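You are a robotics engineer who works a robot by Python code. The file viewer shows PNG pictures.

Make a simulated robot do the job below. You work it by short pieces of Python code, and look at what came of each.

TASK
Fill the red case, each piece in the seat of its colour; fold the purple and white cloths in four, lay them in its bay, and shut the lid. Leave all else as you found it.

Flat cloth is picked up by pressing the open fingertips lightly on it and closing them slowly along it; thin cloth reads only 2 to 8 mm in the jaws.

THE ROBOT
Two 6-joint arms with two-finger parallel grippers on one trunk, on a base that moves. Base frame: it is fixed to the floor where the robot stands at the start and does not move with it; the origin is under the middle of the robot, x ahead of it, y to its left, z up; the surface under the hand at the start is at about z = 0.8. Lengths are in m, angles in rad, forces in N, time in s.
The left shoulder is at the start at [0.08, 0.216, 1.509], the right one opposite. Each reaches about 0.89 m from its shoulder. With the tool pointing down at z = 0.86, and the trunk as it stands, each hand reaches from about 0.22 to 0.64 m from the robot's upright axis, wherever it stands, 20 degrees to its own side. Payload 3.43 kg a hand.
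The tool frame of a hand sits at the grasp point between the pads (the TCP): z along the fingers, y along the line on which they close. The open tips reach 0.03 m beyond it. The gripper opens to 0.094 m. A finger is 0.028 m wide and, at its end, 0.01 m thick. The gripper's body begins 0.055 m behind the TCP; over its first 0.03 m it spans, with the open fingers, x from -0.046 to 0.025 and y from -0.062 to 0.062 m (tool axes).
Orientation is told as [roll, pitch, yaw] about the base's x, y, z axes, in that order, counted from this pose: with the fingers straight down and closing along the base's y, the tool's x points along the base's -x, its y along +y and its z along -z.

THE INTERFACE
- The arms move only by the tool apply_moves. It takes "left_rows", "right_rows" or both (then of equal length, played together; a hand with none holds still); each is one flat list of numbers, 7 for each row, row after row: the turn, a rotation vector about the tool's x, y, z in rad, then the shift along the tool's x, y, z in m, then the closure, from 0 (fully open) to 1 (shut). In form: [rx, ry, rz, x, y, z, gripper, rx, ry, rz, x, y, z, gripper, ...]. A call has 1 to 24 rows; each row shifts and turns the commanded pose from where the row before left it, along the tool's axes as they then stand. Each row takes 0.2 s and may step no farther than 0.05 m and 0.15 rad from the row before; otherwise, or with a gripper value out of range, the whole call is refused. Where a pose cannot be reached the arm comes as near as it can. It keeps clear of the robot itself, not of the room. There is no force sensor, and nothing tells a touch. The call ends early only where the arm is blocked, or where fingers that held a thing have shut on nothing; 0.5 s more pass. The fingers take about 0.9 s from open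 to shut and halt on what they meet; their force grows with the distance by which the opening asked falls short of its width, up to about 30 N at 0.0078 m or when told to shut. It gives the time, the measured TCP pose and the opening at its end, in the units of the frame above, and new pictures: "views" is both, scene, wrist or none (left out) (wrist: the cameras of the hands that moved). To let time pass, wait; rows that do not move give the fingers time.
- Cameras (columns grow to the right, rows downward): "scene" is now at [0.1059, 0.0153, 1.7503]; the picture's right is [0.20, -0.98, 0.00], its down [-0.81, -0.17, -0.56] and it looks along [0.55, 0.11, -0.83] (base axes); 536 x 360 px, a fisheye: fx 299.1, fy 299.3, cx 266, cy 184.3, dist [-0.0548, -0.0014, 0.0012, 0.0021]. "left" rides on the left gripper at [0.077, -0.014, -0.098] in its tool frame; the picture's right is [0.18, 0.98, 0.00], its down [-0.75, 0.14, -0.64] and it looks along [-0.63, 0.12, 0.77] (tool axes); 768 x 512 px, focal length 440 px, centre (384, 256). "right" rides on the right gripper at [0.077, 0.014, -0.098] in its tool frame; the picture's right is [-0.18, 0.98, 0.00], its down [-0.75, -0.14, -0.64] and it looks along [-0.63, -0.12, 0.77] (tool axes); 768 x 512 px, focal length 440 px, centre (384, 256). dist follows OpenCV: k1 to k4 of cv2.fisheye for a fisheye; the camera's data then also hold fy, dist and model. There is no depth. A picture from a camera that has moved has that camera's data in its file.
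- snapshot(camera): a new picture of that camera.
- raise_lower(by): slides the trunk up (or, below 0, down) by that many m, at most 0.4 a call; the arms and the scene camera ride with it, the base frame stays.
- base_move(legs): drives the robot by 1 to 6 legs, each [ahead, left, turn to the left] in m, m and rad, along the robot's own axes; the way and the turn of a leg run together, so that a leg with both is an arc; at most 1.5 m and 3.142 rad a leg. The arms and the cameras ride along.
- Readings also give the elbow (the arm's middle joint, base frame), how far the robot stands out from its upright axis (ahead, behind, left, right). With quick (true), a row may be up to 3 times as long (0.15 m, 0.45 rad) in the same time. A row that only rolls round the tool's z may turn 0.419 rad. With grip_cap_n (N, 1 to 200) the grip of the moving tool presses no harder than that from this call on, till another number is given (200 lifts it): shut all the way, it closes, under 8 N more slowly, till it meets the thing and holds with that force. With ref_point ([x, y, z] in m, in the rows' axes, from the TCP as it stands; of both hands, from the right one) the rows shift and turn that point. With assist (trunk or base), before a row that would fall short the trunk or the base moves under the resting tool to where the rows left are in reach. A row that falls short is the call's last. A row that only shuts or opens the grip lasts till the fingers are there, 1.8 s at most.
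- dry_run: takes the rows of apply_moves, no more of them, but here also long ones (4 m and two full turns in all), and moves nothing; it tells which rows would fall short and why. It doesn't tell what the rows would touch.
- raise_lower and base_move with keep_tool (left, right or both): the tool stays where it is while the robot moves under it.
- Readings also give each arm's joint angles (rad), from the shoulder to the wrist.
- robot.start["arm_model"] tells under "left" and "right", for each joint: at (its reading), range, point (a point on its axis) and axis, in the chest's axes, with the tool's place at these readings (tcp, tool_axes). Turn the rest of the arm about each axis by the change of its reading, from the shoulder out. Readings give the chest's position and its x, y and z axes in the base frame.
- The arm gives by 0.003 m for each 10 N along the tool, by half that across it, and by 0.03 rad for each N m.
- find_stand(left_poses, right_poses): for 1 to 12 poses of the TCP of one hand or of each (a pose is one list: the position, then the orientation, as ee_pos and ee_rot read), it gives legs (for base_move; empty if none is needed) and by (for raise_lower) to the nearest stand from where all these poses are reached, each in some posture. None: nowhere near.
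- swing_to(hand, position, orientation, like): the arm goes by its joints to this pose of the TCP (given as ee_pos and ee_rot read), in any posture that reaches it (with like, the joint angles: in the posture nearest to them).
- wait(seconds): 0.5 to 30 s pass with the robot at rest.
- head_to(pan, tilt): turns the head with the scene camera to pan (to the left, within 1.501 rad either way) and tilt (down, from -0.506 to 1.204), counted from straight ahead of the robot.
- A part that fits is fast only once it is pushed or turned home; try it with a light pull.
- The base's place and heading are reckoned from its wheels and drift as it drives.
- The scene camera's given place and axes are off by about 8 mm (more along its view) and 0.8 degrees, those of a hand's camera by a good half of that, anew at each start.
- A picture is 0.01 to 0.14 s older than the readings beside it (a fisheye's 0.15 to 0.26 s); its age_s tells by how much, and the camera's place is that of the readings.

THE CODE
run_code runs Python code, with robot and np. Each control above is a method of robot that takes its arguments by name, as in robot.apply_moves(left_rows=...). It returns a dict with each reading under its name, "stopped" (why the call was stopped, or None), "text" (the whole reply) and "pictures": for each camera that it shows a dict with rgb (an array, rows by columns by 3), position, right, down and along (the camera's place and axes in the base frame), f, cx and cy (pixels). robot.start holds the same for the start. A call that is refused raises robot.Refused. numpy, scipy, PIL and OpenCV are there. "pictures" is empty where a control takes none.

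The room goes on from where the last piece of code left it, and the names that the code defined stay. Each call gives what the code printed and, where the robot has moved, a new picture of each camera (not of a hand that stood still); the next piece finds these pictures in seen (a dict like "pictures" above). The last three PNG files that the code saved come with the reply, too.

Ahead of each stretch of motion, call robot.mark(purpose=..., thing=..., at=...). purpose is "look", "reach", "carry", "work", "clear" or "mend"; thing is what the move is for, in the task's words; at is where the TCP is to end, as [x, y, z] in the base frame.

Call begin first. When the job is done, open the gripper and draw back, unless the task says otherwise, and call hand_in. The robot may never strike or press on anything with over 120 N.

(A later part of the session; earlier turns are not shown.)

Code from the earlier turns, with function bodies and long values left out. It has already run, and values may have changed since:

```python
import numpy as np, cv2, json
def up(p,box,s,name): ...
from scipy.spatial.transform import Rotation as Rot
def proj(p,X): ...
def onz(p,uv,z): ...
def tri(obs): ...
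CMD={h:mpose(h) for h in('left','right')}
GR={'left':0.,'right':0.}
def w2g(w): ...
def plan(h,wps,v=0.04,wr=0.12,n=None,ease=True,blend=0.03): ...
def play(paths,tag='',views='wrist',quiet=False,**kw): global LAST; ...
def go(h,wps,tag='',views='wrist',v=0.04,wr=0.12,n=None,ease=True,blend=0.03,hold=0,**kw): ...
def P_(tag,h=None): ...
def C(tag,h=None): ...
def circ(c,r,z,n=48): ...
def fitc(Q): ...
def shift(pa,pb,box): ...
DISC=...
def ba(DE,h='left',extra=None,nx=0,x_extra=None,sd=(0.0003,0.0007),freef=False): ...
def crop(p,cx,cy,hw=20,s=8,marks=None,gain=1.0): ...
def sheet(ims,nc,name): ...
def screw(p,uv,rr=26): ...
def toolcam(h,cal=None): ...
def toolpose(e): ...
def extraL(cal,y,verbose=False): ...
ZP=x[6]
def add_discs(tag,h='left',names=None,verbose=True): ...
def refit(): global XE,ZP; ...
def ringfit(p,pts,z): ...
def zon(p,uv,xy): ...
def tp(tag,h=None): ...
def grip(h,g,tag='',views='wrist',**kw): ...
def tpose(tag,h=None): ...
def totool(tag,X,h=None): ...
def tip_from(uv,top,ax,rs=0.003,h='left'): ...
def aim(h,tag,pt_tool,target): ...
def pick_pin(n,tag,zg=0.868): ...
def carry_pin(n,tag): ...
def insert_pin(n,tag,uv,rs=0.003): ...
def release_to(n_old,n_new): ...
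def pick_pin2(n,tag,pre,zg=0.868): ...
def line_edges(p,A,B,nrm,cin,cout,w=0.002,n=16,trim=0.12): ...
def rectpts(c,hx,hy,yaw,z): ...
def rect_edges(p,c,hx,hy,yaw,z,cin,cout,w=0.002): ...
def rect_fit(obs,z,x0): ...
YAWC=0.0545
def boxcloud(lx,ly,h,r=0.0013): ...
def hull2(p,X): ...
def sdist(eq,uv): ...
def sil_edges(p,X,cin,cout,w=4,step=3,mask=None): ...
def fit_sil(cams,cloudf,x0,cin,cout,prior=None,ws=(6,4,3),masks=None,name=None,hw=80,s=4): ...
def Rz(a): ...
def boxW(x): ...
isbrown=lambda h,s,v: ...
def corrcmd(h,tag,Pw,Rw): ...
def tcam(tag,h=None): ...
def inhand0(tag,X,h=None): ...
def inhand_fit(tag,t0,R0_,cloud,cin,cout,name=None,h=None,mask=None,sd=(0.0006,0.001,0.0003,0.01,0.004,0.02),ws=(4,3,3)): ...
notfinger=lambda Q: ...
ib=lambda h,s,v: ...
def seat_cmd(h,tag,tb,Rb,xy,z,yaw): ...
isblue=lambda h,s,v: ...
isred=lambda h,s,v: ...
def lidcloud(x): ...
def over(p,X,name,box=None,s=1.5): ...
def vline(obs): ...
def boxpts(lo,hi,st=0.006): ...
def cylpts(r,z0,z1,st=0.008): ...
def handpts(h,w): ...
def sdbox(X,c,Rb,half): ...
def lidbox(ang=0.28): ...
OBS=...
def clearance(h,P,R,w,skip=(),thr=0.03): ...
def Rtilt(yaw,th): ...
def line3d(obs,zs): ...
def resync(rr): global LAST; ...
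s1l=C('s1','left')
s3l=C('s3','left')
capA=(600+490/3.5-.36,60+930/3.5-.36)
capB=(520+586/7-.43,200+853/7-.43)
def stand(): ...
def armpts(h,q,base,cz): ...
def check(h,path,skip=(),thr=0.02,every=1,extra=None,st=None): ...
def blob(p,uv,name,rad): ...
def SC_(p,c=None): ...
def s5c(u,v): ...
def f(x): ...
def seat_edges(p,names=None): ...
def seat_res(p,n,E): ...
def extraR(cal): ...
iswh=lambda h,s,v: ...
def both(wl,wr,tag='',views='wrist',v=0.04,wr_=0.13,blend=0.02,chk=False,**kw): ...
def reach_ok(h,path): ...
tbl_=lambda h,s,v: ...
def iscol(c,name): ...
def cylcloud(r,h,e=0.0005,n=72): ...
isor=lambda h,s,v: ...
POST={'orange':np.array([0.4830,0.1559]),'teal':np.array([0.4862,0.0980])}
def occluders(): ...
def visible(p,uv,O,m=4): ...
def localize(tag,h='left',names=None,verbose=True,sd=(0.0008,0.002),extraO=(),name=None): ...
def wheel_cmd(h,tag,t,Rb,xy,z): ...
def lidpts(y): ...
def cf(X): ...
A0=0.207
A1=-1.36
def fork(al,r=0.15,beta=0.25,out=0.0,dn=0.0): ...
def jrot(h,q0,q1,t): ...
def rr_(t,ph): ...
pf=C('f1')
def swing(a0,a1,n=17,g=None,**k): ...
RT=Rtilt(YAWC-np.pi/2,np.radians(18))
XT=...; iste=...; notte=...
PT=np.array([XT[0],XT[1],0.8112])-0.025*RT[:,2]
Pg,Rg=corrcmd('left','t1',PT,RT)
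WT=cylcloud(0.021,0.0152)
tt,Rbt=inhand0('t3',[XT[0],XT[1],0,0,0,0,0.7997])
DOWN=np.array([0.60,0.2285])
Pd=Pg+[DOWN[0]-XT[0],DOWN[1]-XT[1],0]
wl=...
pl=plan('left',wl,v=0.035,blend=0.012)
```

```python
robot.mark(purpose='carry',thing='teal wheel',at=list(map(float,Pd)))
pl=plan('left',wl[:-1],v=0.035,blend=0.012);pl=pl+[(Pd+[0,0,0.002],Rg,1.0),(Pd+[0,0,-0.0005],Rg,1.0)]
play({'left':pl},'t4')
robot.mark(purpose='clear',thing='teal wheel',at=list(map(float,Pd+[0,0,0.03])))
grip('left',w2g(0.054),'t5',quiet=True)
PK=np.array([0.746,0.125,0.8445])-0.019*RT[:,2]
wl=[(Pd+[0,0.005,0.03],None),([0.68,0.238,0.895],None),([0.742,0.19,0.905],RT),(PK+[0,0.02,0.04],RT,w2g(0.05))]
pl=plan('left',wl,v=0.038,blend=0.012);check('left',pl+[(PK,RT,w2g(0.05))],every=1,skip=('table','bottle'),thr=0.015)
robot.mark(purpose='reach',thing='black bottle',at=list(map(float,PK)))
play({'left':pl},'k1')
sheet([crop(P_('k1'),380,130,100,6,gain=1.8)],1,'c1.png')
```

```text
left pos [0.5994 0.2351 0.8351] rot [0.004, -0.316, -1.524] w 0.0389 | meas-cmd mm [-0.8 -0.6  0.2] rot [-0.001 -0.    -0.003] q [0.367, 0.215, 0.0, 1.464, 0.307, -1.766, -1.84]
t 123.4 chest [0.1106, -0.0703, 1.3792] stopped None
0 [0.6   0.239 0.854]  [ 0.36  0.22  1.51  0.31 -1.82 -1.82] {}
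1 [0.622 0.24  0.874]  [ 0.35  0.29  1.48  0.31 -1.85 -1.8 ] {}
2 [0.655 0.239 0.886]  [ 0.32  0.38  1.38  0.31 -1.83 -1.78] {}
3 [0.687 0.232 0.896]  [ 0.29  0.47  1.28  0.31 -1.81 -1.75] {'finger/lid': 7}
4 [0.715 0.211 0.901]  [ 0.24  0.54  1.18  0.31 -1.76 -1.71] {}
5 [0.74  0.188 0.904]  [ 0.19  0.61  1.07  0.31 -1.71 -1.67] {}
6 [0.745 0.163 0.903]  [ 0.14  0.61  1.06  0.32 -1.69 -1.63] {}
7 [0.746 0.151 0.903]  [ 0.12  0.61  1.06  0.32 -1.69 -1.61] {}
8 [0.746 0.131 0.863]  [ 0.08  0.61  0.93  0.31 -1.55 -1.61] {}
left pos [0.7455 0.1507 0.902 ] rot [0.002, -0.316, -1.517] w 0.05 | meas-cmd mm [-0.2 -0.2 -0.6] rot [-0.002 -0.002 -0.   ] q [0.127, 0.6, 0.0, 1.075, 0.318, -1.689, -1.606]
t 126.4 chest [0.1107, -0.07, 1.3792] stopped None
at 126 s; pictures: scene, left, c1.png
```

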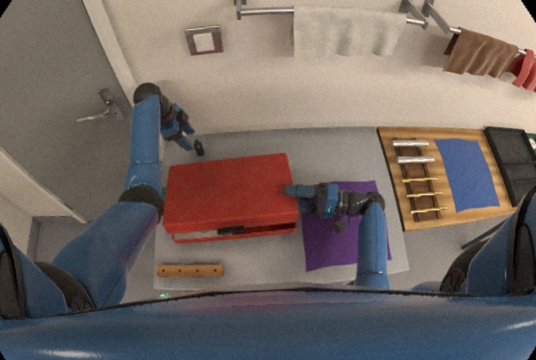

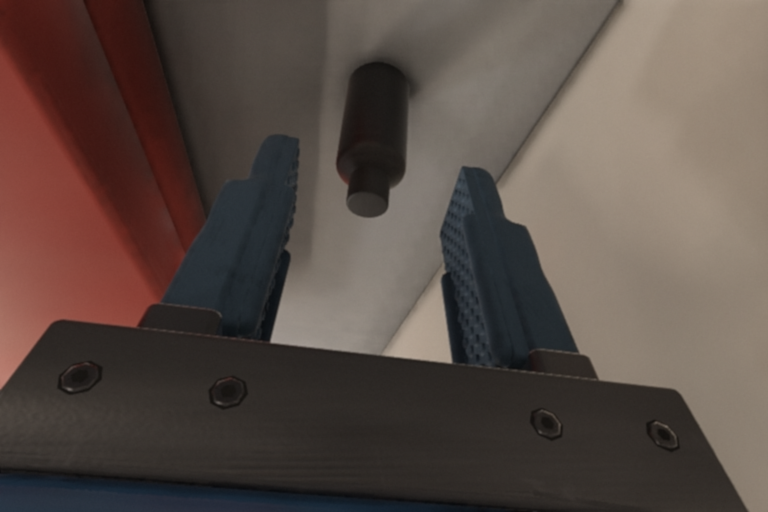

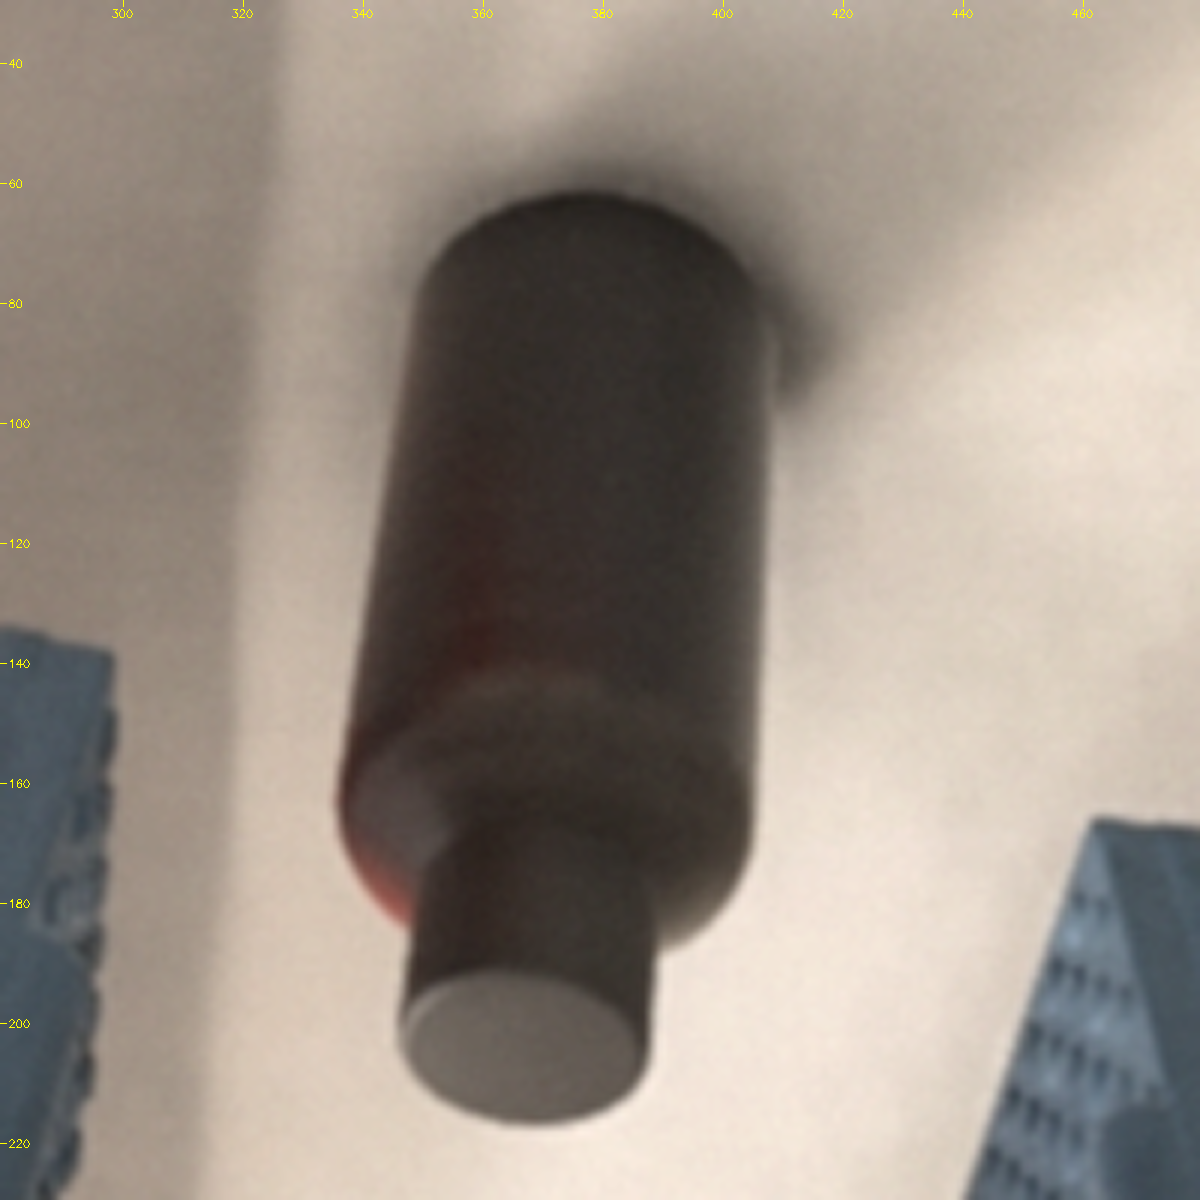

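```python
isbk=lambda h,s,v:v<0.25
nbk=lambda h,s,v:(v>0.25)&(s<0.4)
pk1=C('k1')
XK=fit_sil([pk1],lambda y:cylcloud(y[2],y[3],e=0.001)+[y[0],y[1],0.7997],[0.746,0.125,0.014,0.05],isbk,nbk,masks=[lambda Q:Q[:,1]<180],name='c1.png',hw=80,s=5)
cap=tri([(pk1,(367.3,204)),(s1l,capA),(s3l,capB),(pf,(461,12))]);print('cap',cap,onz(pk1,(367.3,204),cap[0][2]))
PK=np.array([XK[0],XK[1],0.8445])-0.019*RT[:,2]
Pg,Rg=corrcmd('left','k1',PK,RT)
go('left',[(Pg+[0,0.006,0.018],Rg,w2g(0.046)),(Pg,Rg)],'k2',v=0.02,blend=0.008)
yk=fit_sil([C('k2')],lambda y:cylcloud(*XK[2:],e=0.001)+[y[0],y[1],0.7997],XK[:2],isbk,nbk,masks=[lambda Q:Q[:,1]<215])
w=grip('left',1.0,'k3')['left_width']
KC=cylcloud(*XK[2:],e=0.001);t0,Rb0=inhand0('k3',[yk[0],yk[1],0,0,0,0,0.7997])
tk,Rbk=inhand_fit('k3',t0,Rb0,KC,isbk,nbk,name='c2.png',mask=lambda Q:Q[:,1]<142,sd=(0.0005,0.001,0.0002,0.004,0.003,0.001));print(t0,tk)
WAIT=np.array([0.58,0.27,0.915])
wl=[(Pg+[0,0.006,0.02],None),([0.735,0.2,0.90],None),([0.68,0.255,0.912],None),(WAIT,None)]
pl=plan('left',wl,v=0.04,blend=0.012);check('left',pl,every=1,skip=('table','bottle'),extra=KC[::5]@Rbk.T+tk,thr=0.015)
```

```text
fit [0.7456 0.1257 0.0136 0.0501] +- [0.     0.0002 0.0001 0.0004] [(71, 0.17)]
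cap (array([0.7459, 0.1253, 0.8668]), array([0.0003, 0.0003, 0.0005, 0.0002])) [0.7457 0.1256 0.8668]
left pos [0.7456 0.1308 0.8628] rot [0.002, -0.316, -1.517] w 0.0461 | meas-cmd mm [-0.4 -0.2 -0.5] rot [-0.002 -0.004  0.   ] q [0.093, 0.604, 0.0, 0.946, 0.316, -1.56, -1.611]
t 127.6 chest [0.1108, -0.0702, 1.3792] stopped None
fit [0.7458 0.1259] +- [0.     0.0001] [(79, 0.38)]
left pos [0.7455 0.1309 0.8628] rot [0.0, -0.316, -1.517] w 0.0263 | meas-cmd mm [-0.5 -0.1 -0.5] rot [-0.002 -0.002 -0.   ] q [0.093, 0.606, 0.0, 0.942, 0.316, -1.56, -1.611]
t 128.9 chest [0.1105, -0.0702, 1.3792] stopped None
fit [-0.0001 -0.0006  0.     -0.0008  0.      0.    ] +- [0.0001 0.0001 0.0002 0.0039 0.003  0.001 ] [(29, 0.27)]
[0.0139 0.0006 0.0618] [ 0.0138 -0.0001  0.0619]
0 [0.746 0.138 0.88 ]  [ 0.1   0.61  0.99  0.31 -1.61 -1.61] {}
1 [0.74  0.169 0.892]  [ 0.15  0.6   1.04  0.31 -1.67 -1.65] {}
2 [0.732 0.201 0.9  ]  [ 0.21  0.59  1.08  0.31 -1.72 -1.69] {}
3 [0.709 0.226 0.906]  [ 0.27  0.54  1.2   0.31 -1.79 -1.73] {}
4 [0.685 0.25  0.911]  [ 0.32  0.48  1.3   0.31 -1.86 -1.77] {}
5 [0.652 0.259 0.913]  [ 0.36  0.4   1.43  0.32 -1.92 -1.79] {}
6 [0.618 0.264 0.914]  [ 0.4   0.32  1.56  0.32 -1.97 -1.81] {}
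7 [0.592 0.268 0.915] ERR 0.001 [ 0.43  0.26  1.65  0.32 -2.01 -1.83] {}
8 [0.58  0.27  0.915] ERR 0.005 [ 0.45  0.23  1.69  0.32 -2.01 -1.84] {}
at 129 s; pictures: scene, left, c1.png, c2.png
```

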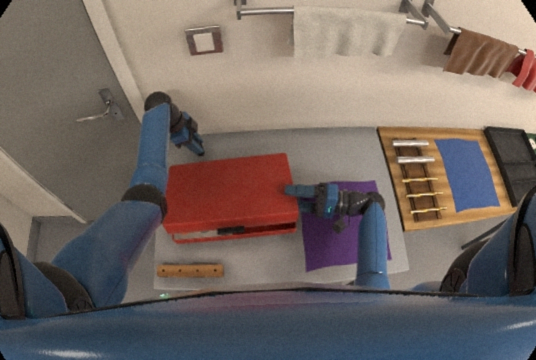

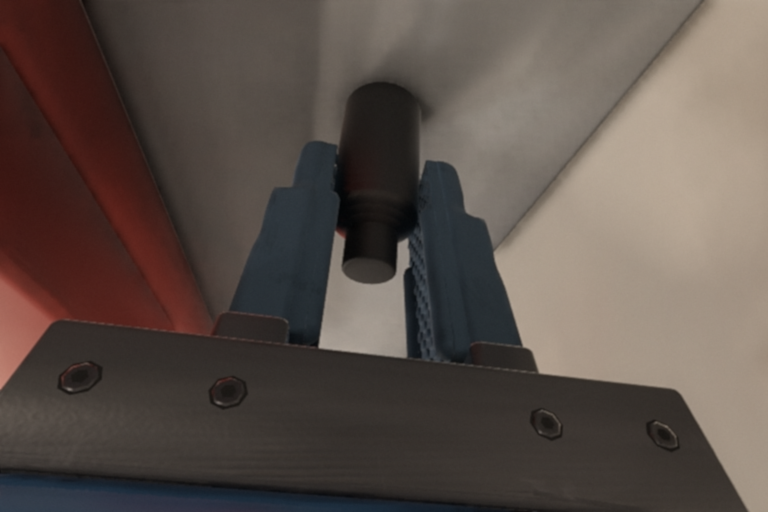

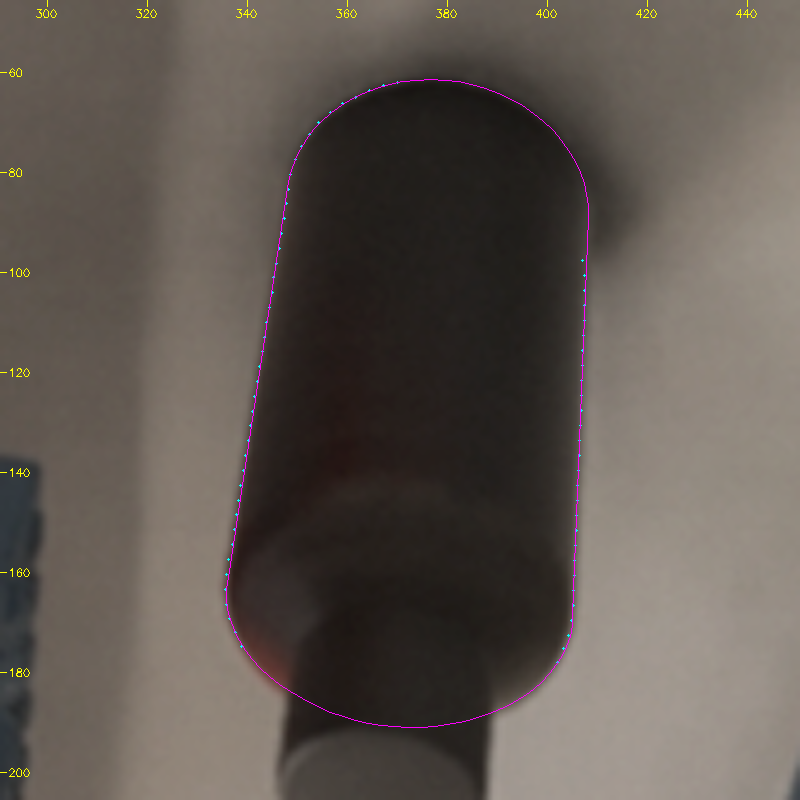

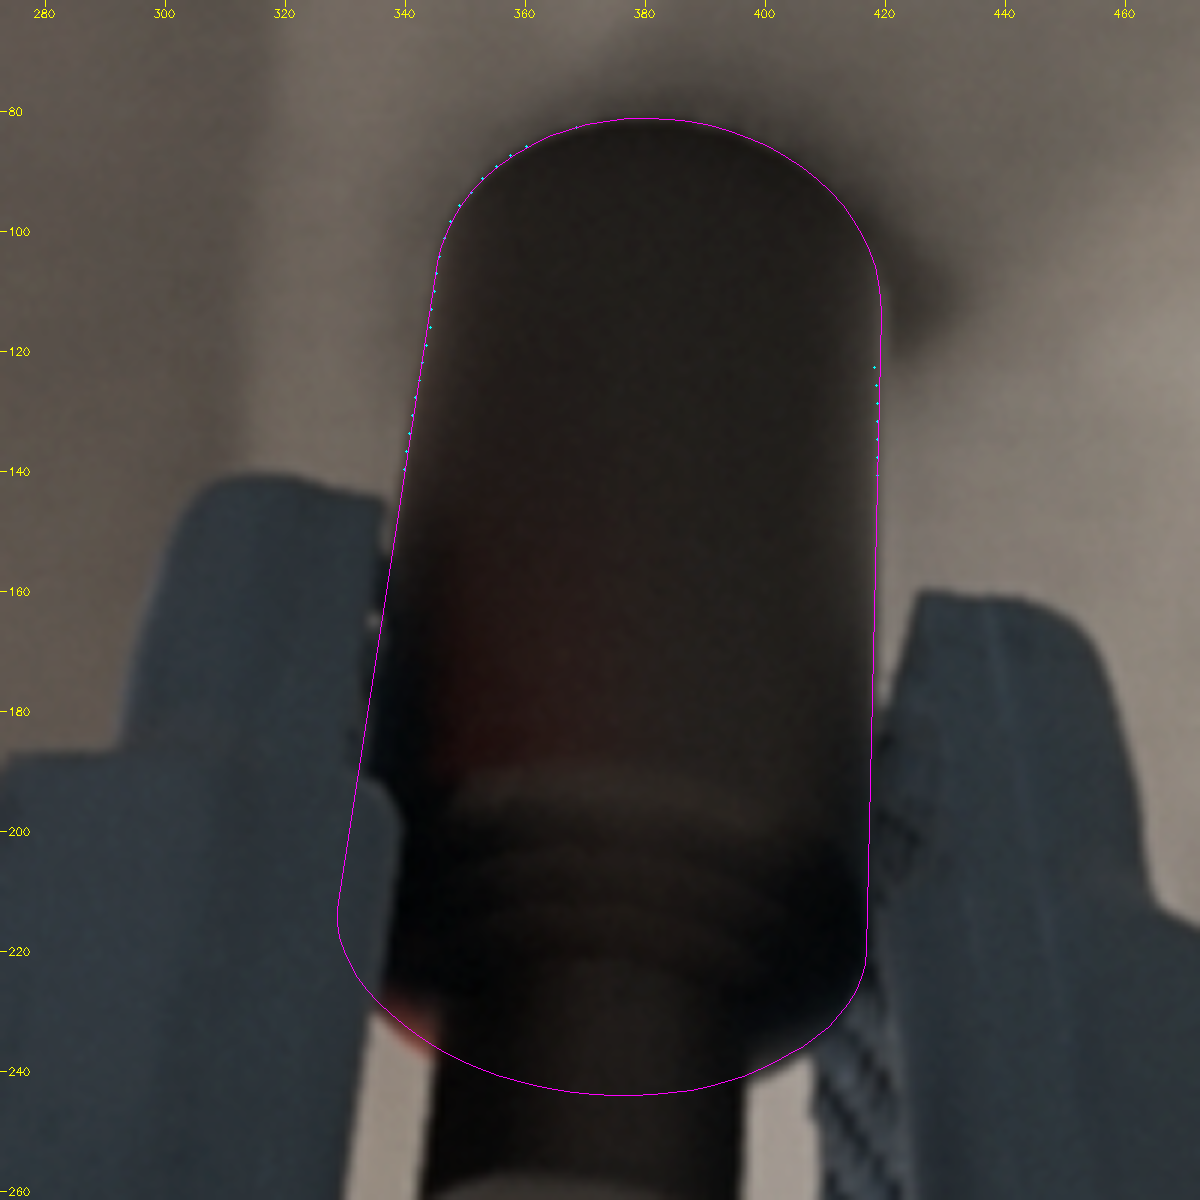

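```python
WAIT=np.array([0.60,0.268,0.905])
wl=[(Pg+[0,0.006,0.02],None),([0.735,0.2,0.895],None),([0.68,0.256,0.903],None),(WAIT,None)]
pl=plan('left',wl,v=0.04,blend=0.012);print(reach_ok('left',pl),len(pl))
pr=[(*CMD['right'],GR['right'])]*6+swing(A1,A0,n=17)
if reach_ok('left',pl)<0.001:
    robot.mark(purpose='carry',thing='black bottle',at=list(map(float,WAIT)))
    play({'left':pl},'k4')
    robot.mark(purpose='work',thing='lid',at=list(map(float,pr[-1][0])))
    play({'right':pr[6:]},'f3')
OBS['lid']=lidbox(A0);OBS.pop('bottle')
```

```text
3.171523321342679e-07 8
left pos [0.5992 0.2677 0.9045] rot [-0.004, -0.314, -1.515] w 0.0263 | meas-cmd mm [-0.8 -0.3 -0.5] rot [-0.     0.002  0.   ] q [0.433, 0.267, 0.0, 1.607, 0.318, -1.979, -1.833]
t 131.0 chest [0.1107, -0.0702, 1.3792] stopped None
right pos [ 0.7182 -0.1499  0.9826] rot [-0.705, 1.25, -2.194] w 0.0554 | meas-cmd mm [-0.8 -0.2  0.7] rot [ 0.002 -0.001  0.001] q [0.108, 0.627, 0.0, 0.822, 1.299, -1.754, 1.609]
t 134.9 chest [0.1108, -0.0701, 1.3792] stopped None
at 135 s; pictures: scene, right, left
```

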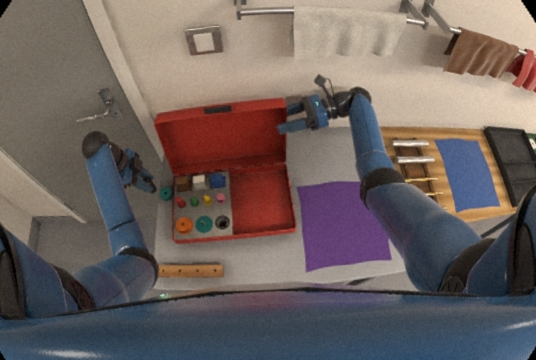

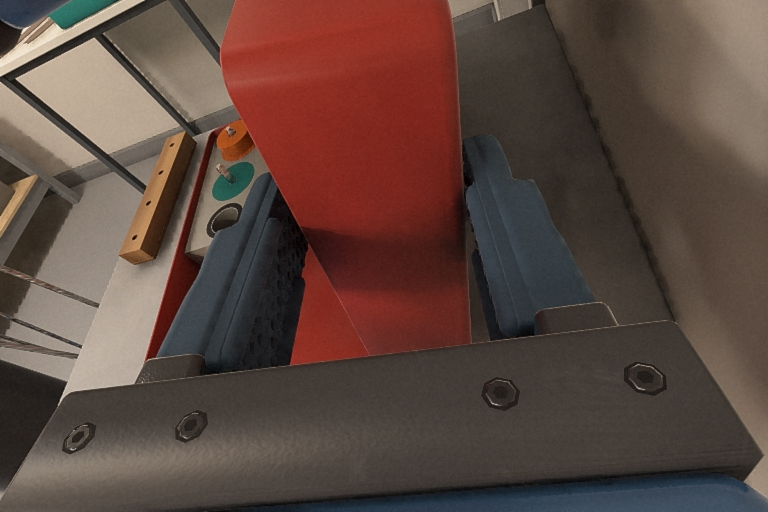

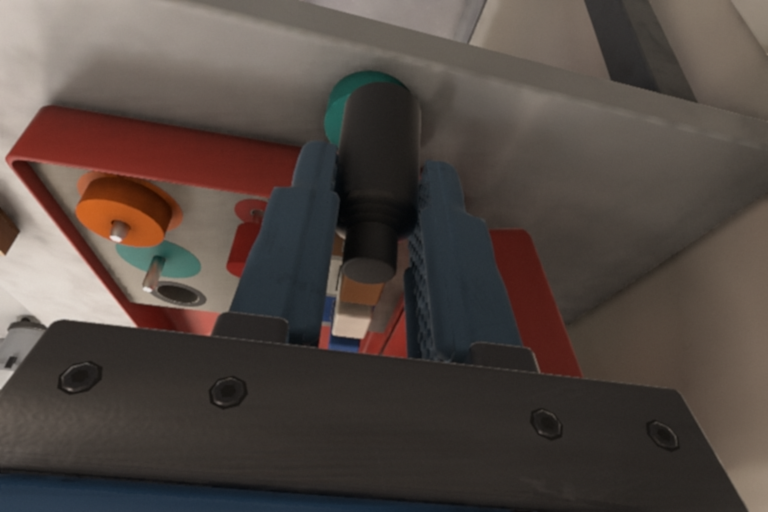

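```python
Rk=Rtilt(-0.9,np.radians(18));ax=Rk@Rbk[:,2];Rk=Rot.from_rotvec(np.cross(ax,[0,0,1.])).as_matrix()@Rk
Ph=np.array([*DISC['black'][:2],ZP+0.008])-Rk@tk
wl=[([0.53,0.235,0.915],Rtilt(-1.1,0.27)),([0.495,0.16,0.93],Rtilt(-0.9,0.3)),(Ph+[0,0.015,0.028],Rk),(Ph+[0,0,0.015],Rk),(Ph,Rk)]
pl=plan('left',wl,v=0.035,blend=0.012);check('left',pl,every=1,skip=('table',),extra=KC[::5]@Rbk.T+tk,thr=0.015)
print([round(float((KC@Rbk.T@R.T+R@tk+P)[:,2].min()),3) for P,R,g in pl])
pr=plan('right',[(*fork(A0,out=0.01),w2g(0.066)),(*fork(A0,out=0.06),w2g(0.066))],n=6)
if reach_ok('left',pl)<0.001:
    robot.mark(purpose='carry',thing='black bottle',at=list(map(float,Ph+[0,0,-0.033])))
    play({'left':pl,'right':pr},'k5')
    localize('k5','left',extraO=[cylcloud(0.014,0.068)@Rbk.T+tk])
    p=C('k5','left');P,R=tpose('k5','left');print('bottom',P+R@tk)
    sheet([crop(p,380,130,100,6,gain=1.5,marks=np.vstack([hull2(toolcam('left'),KC@Rbk.T+tk)[0],proj(p,circ(DISC['black'],DISC['black'][2],ZP,36)),proj(p,circ(DISC['black'],0.0145,ZP,36))]))],1,'c1.png')
```

```text
0 [0.59  0.263 0.906]  [ 0.42  0.23  1.66  0.32 -1.98 -1.77] {}
1 [0.572 0.255 0.909]  [ 0.42  0.16  1.77  0.32 -1.98 -1.66] {}
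2 [0.554 0.246 0.912]  [ 0.42  0.09  1.87  0.31 -1.97 -1.54] {}
3 [0.536 0.238 0.914]  [ 0.41  0.03  1.96  0.3  -1.96 -1.43] {}
4 [0.521 0.216 0.919]  [ 0.37 -0.04  2.05  0.3  -1.95 -1.3 ] {}
5 [0.508 0.187 0.925]  [ 0.3  -0.11  2.13  0.29 -1.92 -1.16] {}
6 [0.496 0.159 0.929]  [ 0.22 -0.17  2.21  0.28 -1.89 -1.01] {}
7 [0.492 0.128 0.93 ]  [ 0.11 -0.2   2.23  0.27 -1.86 -0.91] {}
8 [0.489 0.096 0.929]  [-0.   -0.22  2.24  0.25 -1.82 -0.81] {}
9 [0.486 0.066 0.927]  [-0.12 -0.22  2.24  0.23 -1.79 -0.71] {}
10 [0.486 0.051 0.911]  [-0.18 -0.23  2.2   0.21 -1.72 -0.67] {'load/case': 8}
11 [0.486 0.05  0.901]  [-0.18 -0.24  2.17  0.21 -1.69 -0.67] {'load/case': -2}
[0.843, 0.846, 0.848, 0.85, 0.855, 0.861, 0.866, 0.866, 0.866, 0.864, 0.848, 0.838]
left pos [0.4855 0.0497 0.9006] rot [0.0, -0.312, -0.897] w 0.0263 | meas-cmd mm [-0.1 -0.2 -0.2] rot [0.003 0.002 0.003] q [-0.176, -0.243, 0.0, 2.173, 0.206, -1.689, -0.668]
right pos [ 0.7213 -0.2103  0.9827] rot [-0.705, 1.25, -2.192] w 0.0666 | meas-cmd mm [-1.  -0.7  0.8] rot [ 0.002 -0.001  0.003] q [0.215, 0.693, 0.0, 0.703, 1.264, -1.838, 1.525]
t 137.6 chest [0.1107, -0.07, 1.3792] stopped None
loc k5 {'teal': 37, 'yellow': 43, 'green': 48, 'pink': 31, 'black': 49} {'brown': [0, 3, 4, 0], 'white': [2, 9, 2, 0], 'blue': [9, 7, 4, 1]} [-1.09  0.03  0.33  0.89 -0.06  0.23] rms 0.4
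bottom [0.4875 0.046  0.8377]
at 138 s; pictures: scene, right, left, c1.png
```

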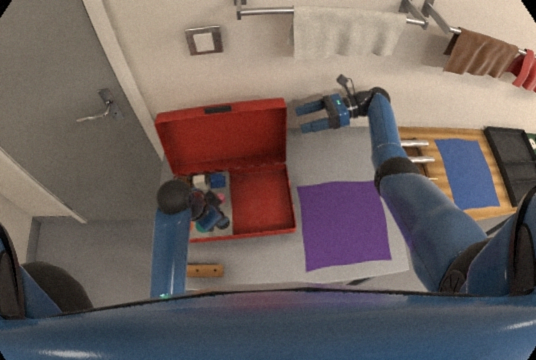

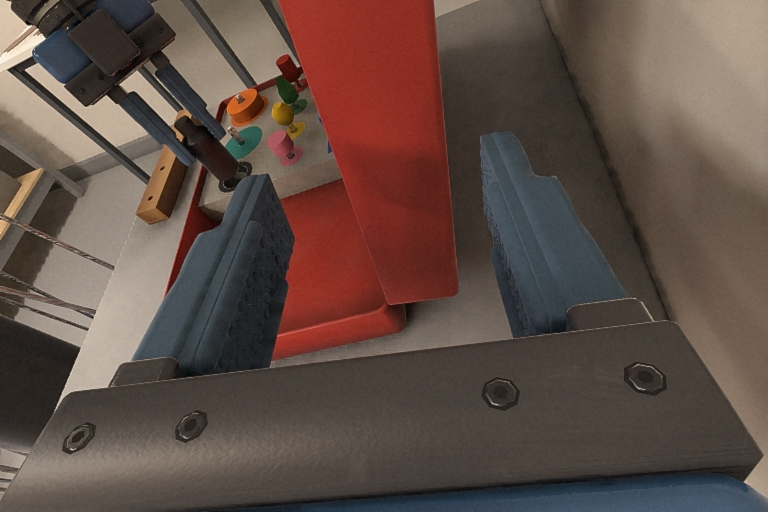

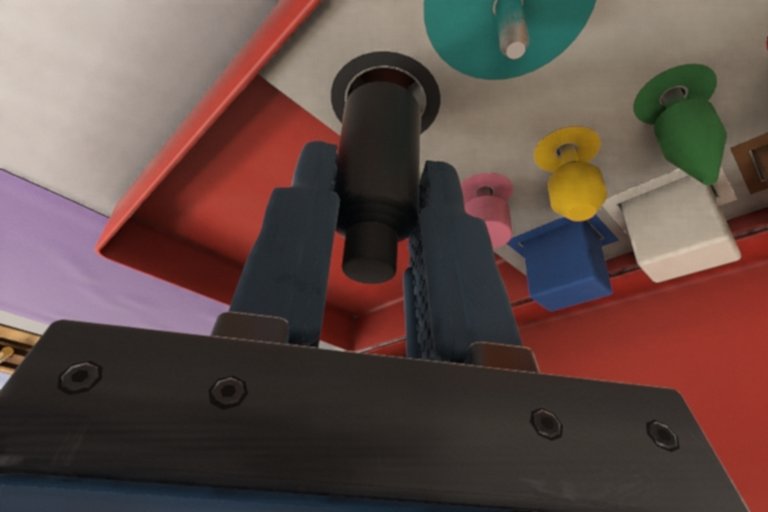

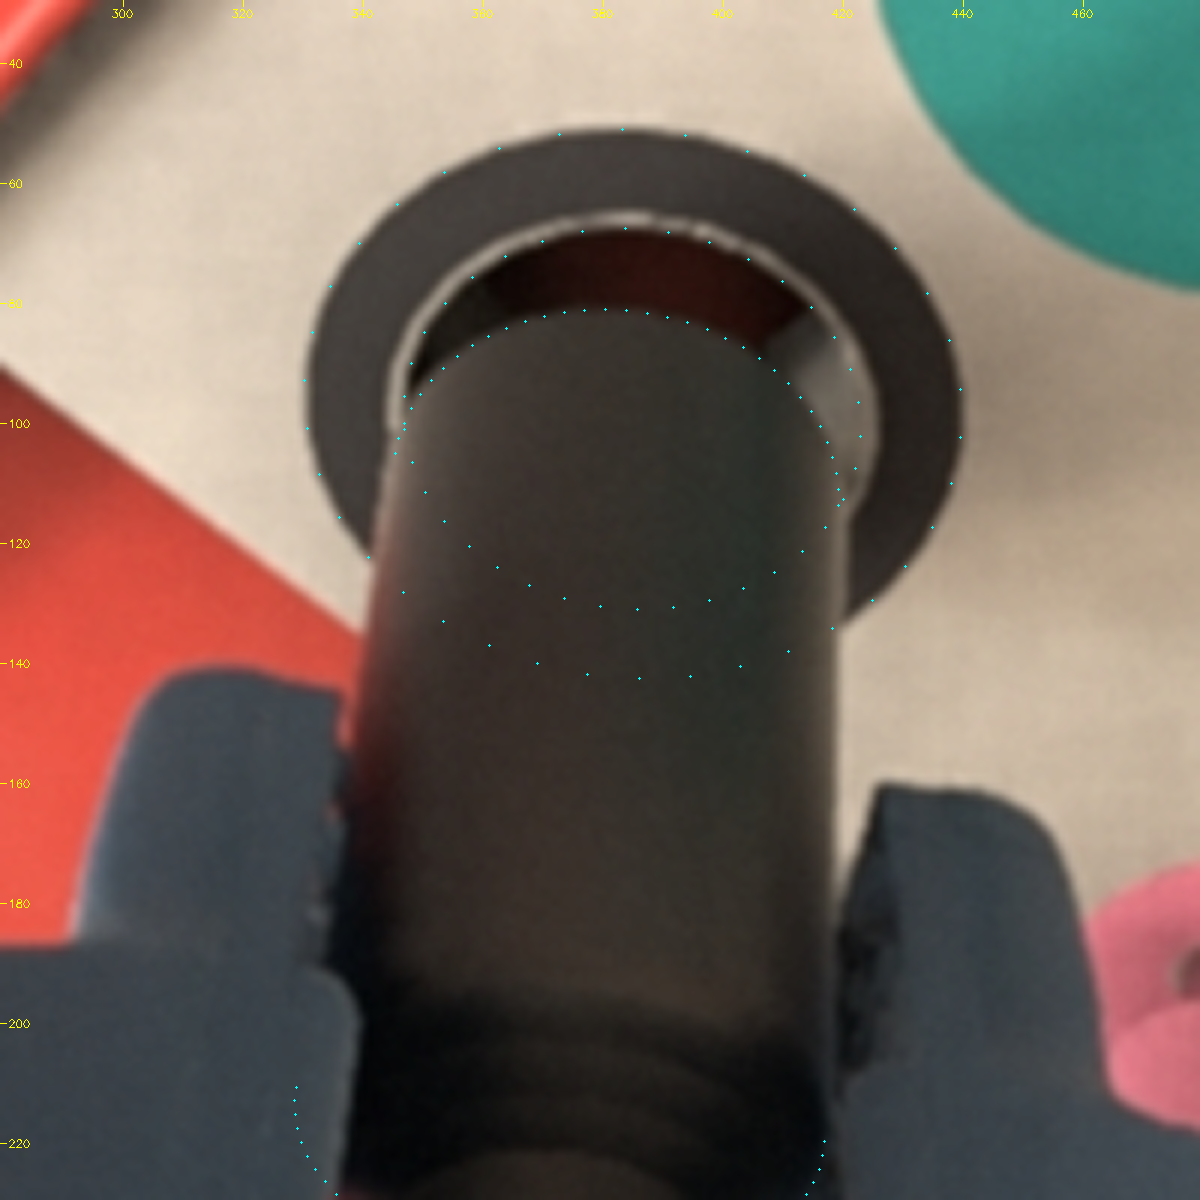

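```python
a,Ra=wheel_cmd('left','k5',tk,Rbk,DISC['black'][:2],ZP+0.002)
robot.mark(purpose='work',thing='black bottle',at=list(map(float,a+[0,0,-0.028])))
rr=go('left',[(a,Ra),(a+[0,0,-0.006],None),(a+[0,0,-0.0282],None)],'k6',v=0.007,blend=0.002)
localize('k6','left',extraO=[cylcloud(0.014,0.068)@Rbk.T+tk]);P,R=tpose('k6','left');print('bottom at',P+R@tk)
y=fit_sil([C('t5')],lambda y:WT+[y[0],y[1],0.7997],DOWN,iste,notte,name='c1.png',hw=90,s=4);TD=y
```

```text
corr mm [ 1.73 -0.62 -5.96] [-0.004 -0.001  0.   ]
left pos [0.4874 0.0492 0.8668] rot [-0.005, -0.318, -0.897] w 0.0263 | meas-cmd mm [ 0.  -0.1  0.1] rot [-0.001  0.003  0.001] q [-0.171, -0.257, 0.0, 2.075, 0.213, -1.581, -0.696]
t 139.3 chest [0.1106, -0.0702, 1.3792] stopped None
loc k6 {'teal': 48, 'yellow': 45, 'green': 50, 'pink': 22} {'white': [0, 9, 0, 0], 'blue': [0, 7, 0, 0]} [-0.65 -0.19  0.27  0.99 -1.99 -0.73] rms 0.5
bottom at [0.4899 0.0448 0.8039]
fit [0.5993 0.229 ] +- [0.0001 0.    ] [(60, 0.42)]
at 139 s; pictures: scene, left, c1.png
```

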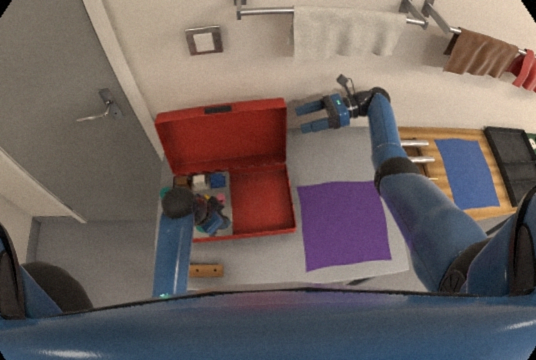

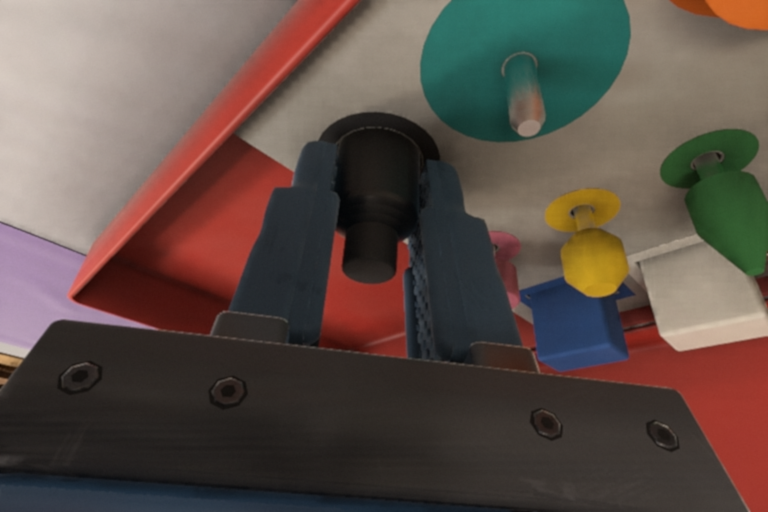

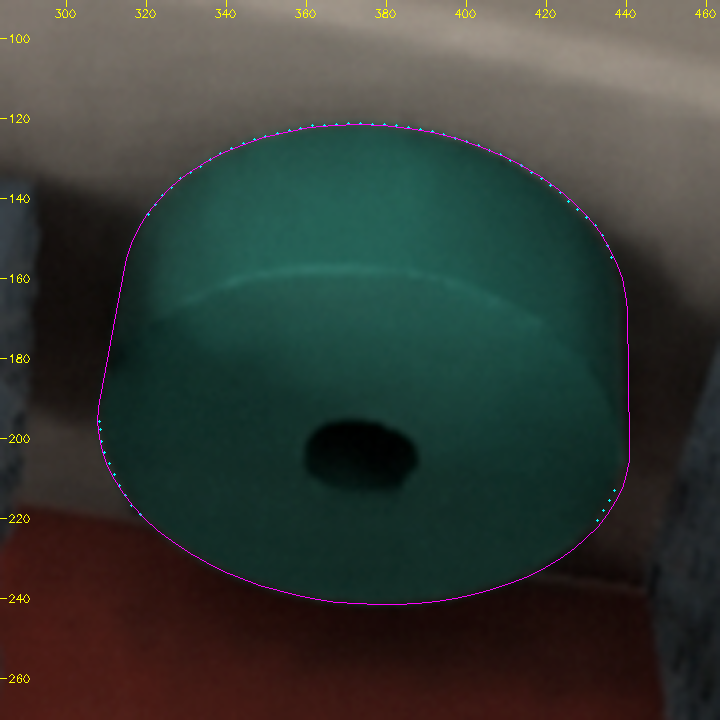

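```python
c=CMD['left'][0].copy();zt=CMD['left'][1][:,2]
robot.mark(purpose='clear',thing='black bottle',at=list(map(float,c-0.045*zt)))
grip('left',w2g(0.04),views='none',quiet=True)
Pd2=np.array([TD[0]+0.0006,TD[1],0.8113])-0.025*RT[:,2]
wl=[(c-0.04*zt+[0,0,0.008],None),([0.50,0.15,0.915],Rtilt(-1.0,0.3),w2g(0.056)),([0.56,0.235,0.90],Rtilt(-1.35,0.31)),(Pd2+[0,0.002,0.03],RT),(Pd2,RT)]
pl=plan('left',wl,v=0.035,blend=0.012);check('left',pl,every=1,skip=('table',),thr=0.012)
if reach_ok('left',pl)<0.001:
    robot.mark(purpose='reach',thing='teal wheel',at=list(map(float,Pd2)))
    play({'left':pl},'t6')
    y=fit_sil([C('t6')],lambda y:cylcloud(0.0206,0.0155)+[y[0],y[1],0.7997],TD,iste,notte)
    w=grip('left',1.0,'t7')['left_width']
    WT=cylcloud(0.0205,0.0155);t0,Rb0=inhand0('t7',[y[0],y[1],0,0,0,0,0.7997])
    tt,Rbt=inhand_fit('t7',t0,Rb0,WT,iste,lambda h,s,v:((h<80)|(h>300)),sd=(0.0005,0.001,0.0001,0.004,0.004,0.001),name='c1.png');print(t0,tt)
    Rw=Rtilt(-1.25,np.radians(18));Rw=Rot.from_rotvec(np.cross(Rw@Rbt[:,2],[0,0,1.])).as_matrix()@Rw
    Ph=np.array([*POST['teal'],0.8523+0.007])-Rw@tt
    wl=[(Pd2+[0,0.002,0.035],None),([0.545,0.235,0.90],Rtilt(-1.35,0.3)),([0.495,0.17,0.912],Rtilt(-1.2,0.3)),(Ph+[0,0.012,0.014],Rw),(Ph,Rw)]
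    pl=plan('left',wl,v=0.035,blend=0.012);check('left',pl,every=1,skip=('table',),thr=0.012,extra=WT[::5]@Rbt.T+tt)
    print([round(float((WT@Rbt.T@R.T+R@tt+P)[:,2].min()),3) for P,R,g in pl])
```

```text
0 [0.484 0.053 0.885]  [-0.17 -0.26  2.13  0.21 -1.64 -0.7 ] {'finger/case': 12}
1 [0.481 0.065 0.912]  [-0.12 -0.25  2.21  0.23 -1.73 -0.72] {}
2 [0.488 0.097 0.914]  [ 0.01 -0.22  2.2   0.26 -1.78 -0.87] {}
3 [0.496 0.131 0.915]  [ 0.13 -0.19  2.17  0.28 -1.84 -1.02] {}
4 [0.508 0.161 0.913]  [ 0.23 -0.13  2.11  0.3  -1.88 -1.17] {}
5 [0.528 0.189 0.908]  [ 0.31 -0.04  2.01  0.32 -1.92 -1.35] {}
6 [0.547 0.217 0.903]  [ 0.36  0.05  1.89  0.33 -1.94 -1.52] {}
7 [0.568 0.236 0.892]  [ 0.39  0.13  1.75  0.33 -1.93 -1.67] {}
8 [0.593 0.238 0.87 ]  [ 0.37  0.2   1.58  0.31 -1.87 -1.78] {}
9 [0.599 0.238 0.847]  [ 0.36  0.22  1.49  0.31 -1.8  -1.82] {}
10 [0.599 0.237 0.835]  [ 0.36  0.22  1.46  0.3  -1.76 -1.83] {}
left pos [0.5986 0.2368 0.8344] rot [-0.002, -0.312, -1.515] w 0.0562 | meas-cmd mm [-0.8  0.1 -0.7] rot [0.002 0.002 0.001] q [0.368, 0.215, 0.0, 1.463, 0.302, -1.766, -1.834]
t 142.5 chest [0.1104, -0.0702, 1.3792] stopped None
fit [0.5988 0.2297] +- [0.0001 0.    ] [(57, 0.22)]
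left pos [0.5988 0.2367 0.8352] rot [-0.004, -0.312, -1.515] w 0.0389 | meas-cmd mm [-0.6 -0.   0.1] rot [0.002 0.004 0.   ] q [0.367, 0.215, 0.0, 1.464, 0.302, -1.77, -1.833]
t 143.8 chest [0.1105, -0.0702, 1.3792] stopped None
fit [-0.0004 -0.0003 -0.      0.0009 -0.0144 -0.    ] +- [0.0001 0.0001 0.0001 0.0037 0.0039 0.001 ] [(80, 0.27)]
[0.0034 0.0003 0.0362] [0.0029 0.0001 0.0362]
0 [0.599 0.238 0.853]  [ 0.36  0.22  1.51  0.31 -1.82 -1.82] {'load/case': 11}
1 [0.585 0.238 0.878]  [ 0.37  0.18  1.64  0.31 -1.9  -1.76] {}
2 [0.556 0.236 0.894]  [ 0.4   0.1   1.8   0.32 -1.95 -1.67] {}
3 [0.533 0.219 0.903]  [ 0.38  0.02  1.92  0.32 -1.96 -1.58] {}
4 [0.513 0.194 0.908]  [ 0.33 -0.06  2.03  0.32 -1.95 -1.46] {}
5 [0.495 0.167 0.911]  [ 0.26 -0.13  2.11  0.32 -1.93 -1.35] {}
6 [0.487 0.135 0.91 ]  [ 0.16 -0.17  2.14  0.31 -1.9  -1.28] {}
7 [0.484 0.113 0.903]  [ 0.09 -0.19  2.14  0.3  -1.87 -1.24] {}
8 [0.484 0.105 0.895]  [ 0.06 -0.2   2.12  0.3  -1.83 -1.22] {}
[0.818, 0.842, 0.858, 0.867, 0.872, 0.876, 0.874, 0.868, 0.859]
at 144 s; pictures: scene, left, c1.png
```

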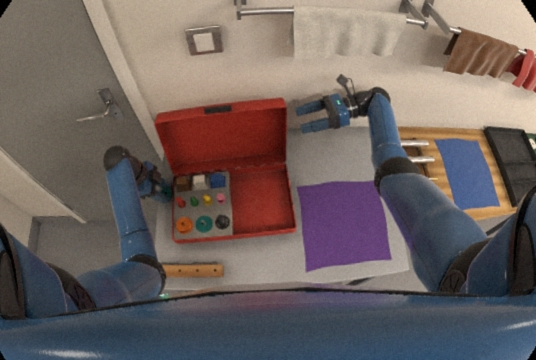

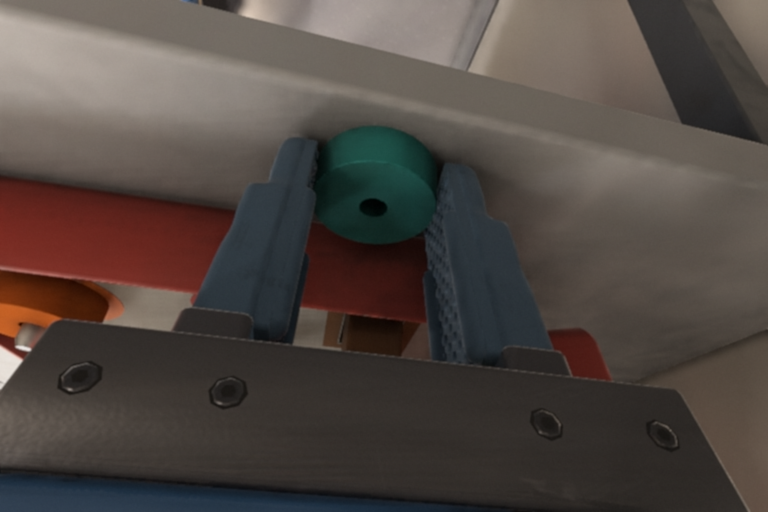

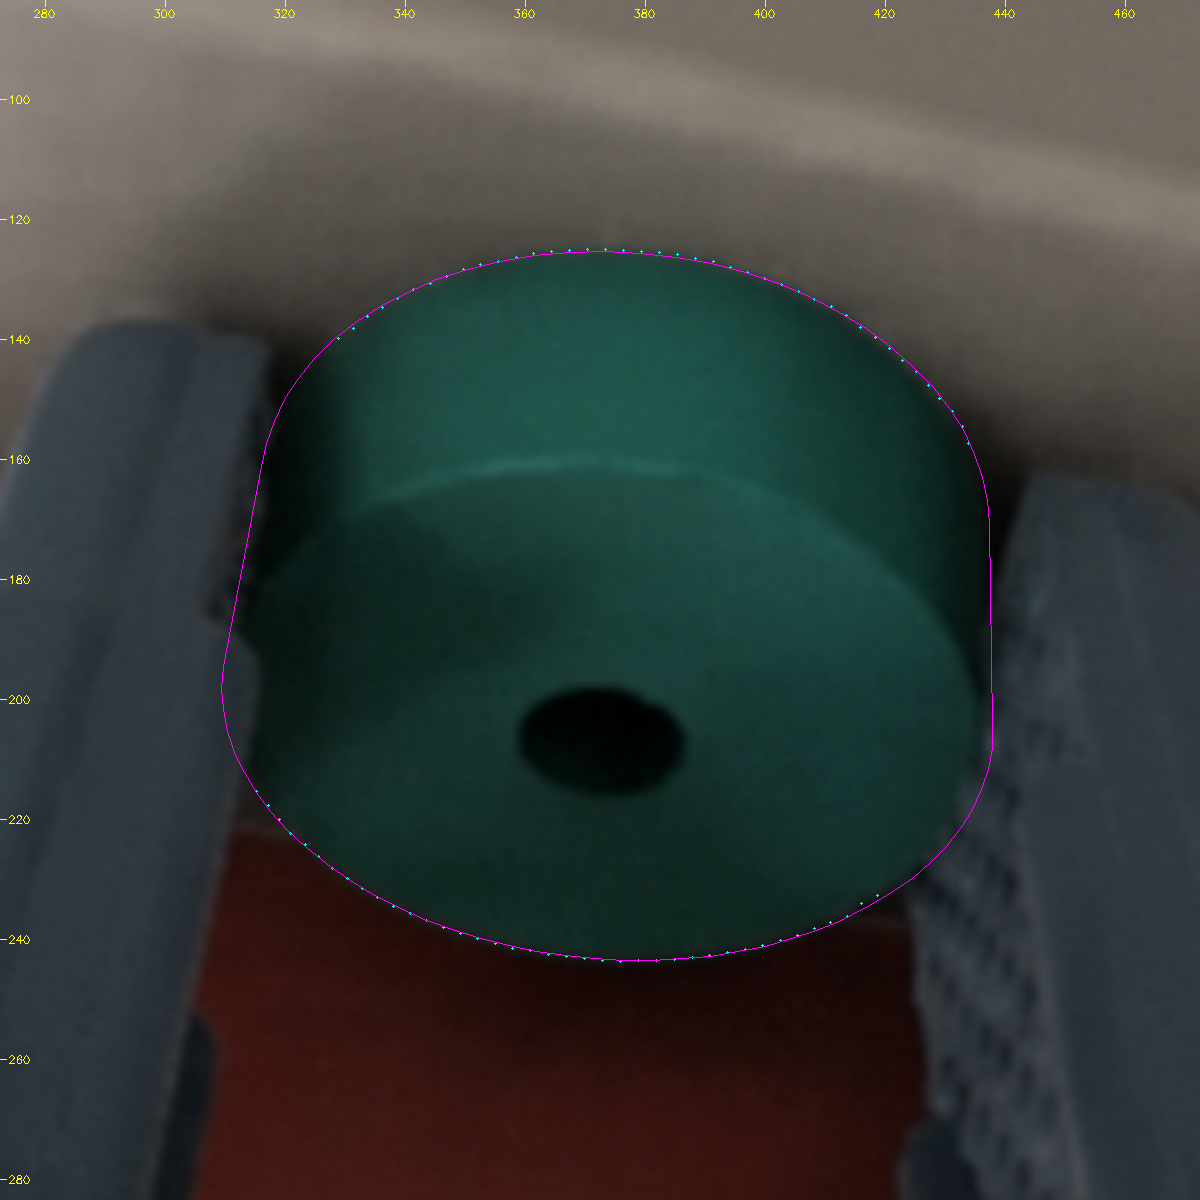

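```python
Rbt=Rb0;WT=cylcloud(0.0201,0.0157)
Rw=Rtilt(-1.25,np.radians(18));Rw=Rot.from_rotvec(np.cross(Rw@Rbt[:,2],[0,0,1.])).as_matrix()@Rw
Ph=np.array([*POST['teal'],0.8523+0.007])-Rw@tt
wl=[(Pd2+[0,0.002,0.035],None),([0.545,0.235,0.90],Rtilt(-1.35,0.3)),([0.495,0.17,0.912],Rtilt(-1.2,0.3)),(Ph+[0,0.012,0.014],Rw),(Ph,Rw)]
robot.mark(purpose='carry',thing='teal wheel',at=list(map(float,Ph+[0,0,-0.029])))
go('left',wl,'t8',v=0.035,blend=0.012)
localize('t8','left',names=['teal','pink','yellow','green','red'],extraO=[WT@Rbt.T+tt])
tt2,_=inhand_fit('t8',tt,Rbt,WT,iste,lambda h,s,v:((h<80)|(h>300)),sd=(0.0005,0.001,0.0001,0.001,0.001,0.001));print(tt,tt2)
p=C('t8');tc=toolcam('left');P,R=tpose('t8');print('bottom',P+R@tt,'axis',R@Rbt[:,2])
mk=np.vstack([proj(tc,circ((0,0),0.0201,0.0157,36)@Rbt.T+tt),proj(tc,circ((0,0),0.0046,0.0157,16)@Rbt.T+tt),proj(p,circ(DISC['teal'],DISC['teal'][2],ZP,36)),proj(p,circ(POST['teal'],0.004,ZP,16))])
sheet([crop(p,375,150,105,6,gain=1.4,marks=mk)],1,'c1.png')
```

```text
left pos [0.4832 0.1057 0.8944] rot [-0.005, -0.306, -1.248] w 0.0389 | meas-cmd mm [-0.4 -0.2 -0.3] rot [0.004 0.004 0.   ] q [0.073, -0.202, 0.0, 2.121, 0.307, -1.833, -1.225]
t 146.1 chest [0.1105, -0.07, 1.3792] stopped None
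loc t8 {'teal': 49, 'yellow': 32, 'green': 48, 'red': 48} {'brown': [0, 0, 8, 0], 'white': [14, 4, 0, 1], 'blue': [7, 3, 0, 0]} [-0.47 -0.27 -0.5   1.2   3.24 -1.18] rms 0.36
fit [-0.     -0.0002  0.      0.0002 -0.     -0.0001] +- [0.0001 0.0001 0.0001 0.001  0.001  0.001 ] [(47, 0.41)]
[0.0029 0.0001 0.0362] [ 0.0029 -0.0001  0.0362]
bottom [0.4844 0.0987 0.8584] axis [ 0.008  -0.0069  0.9999]
at 146 s; pictures: scene, left, c1.png
```

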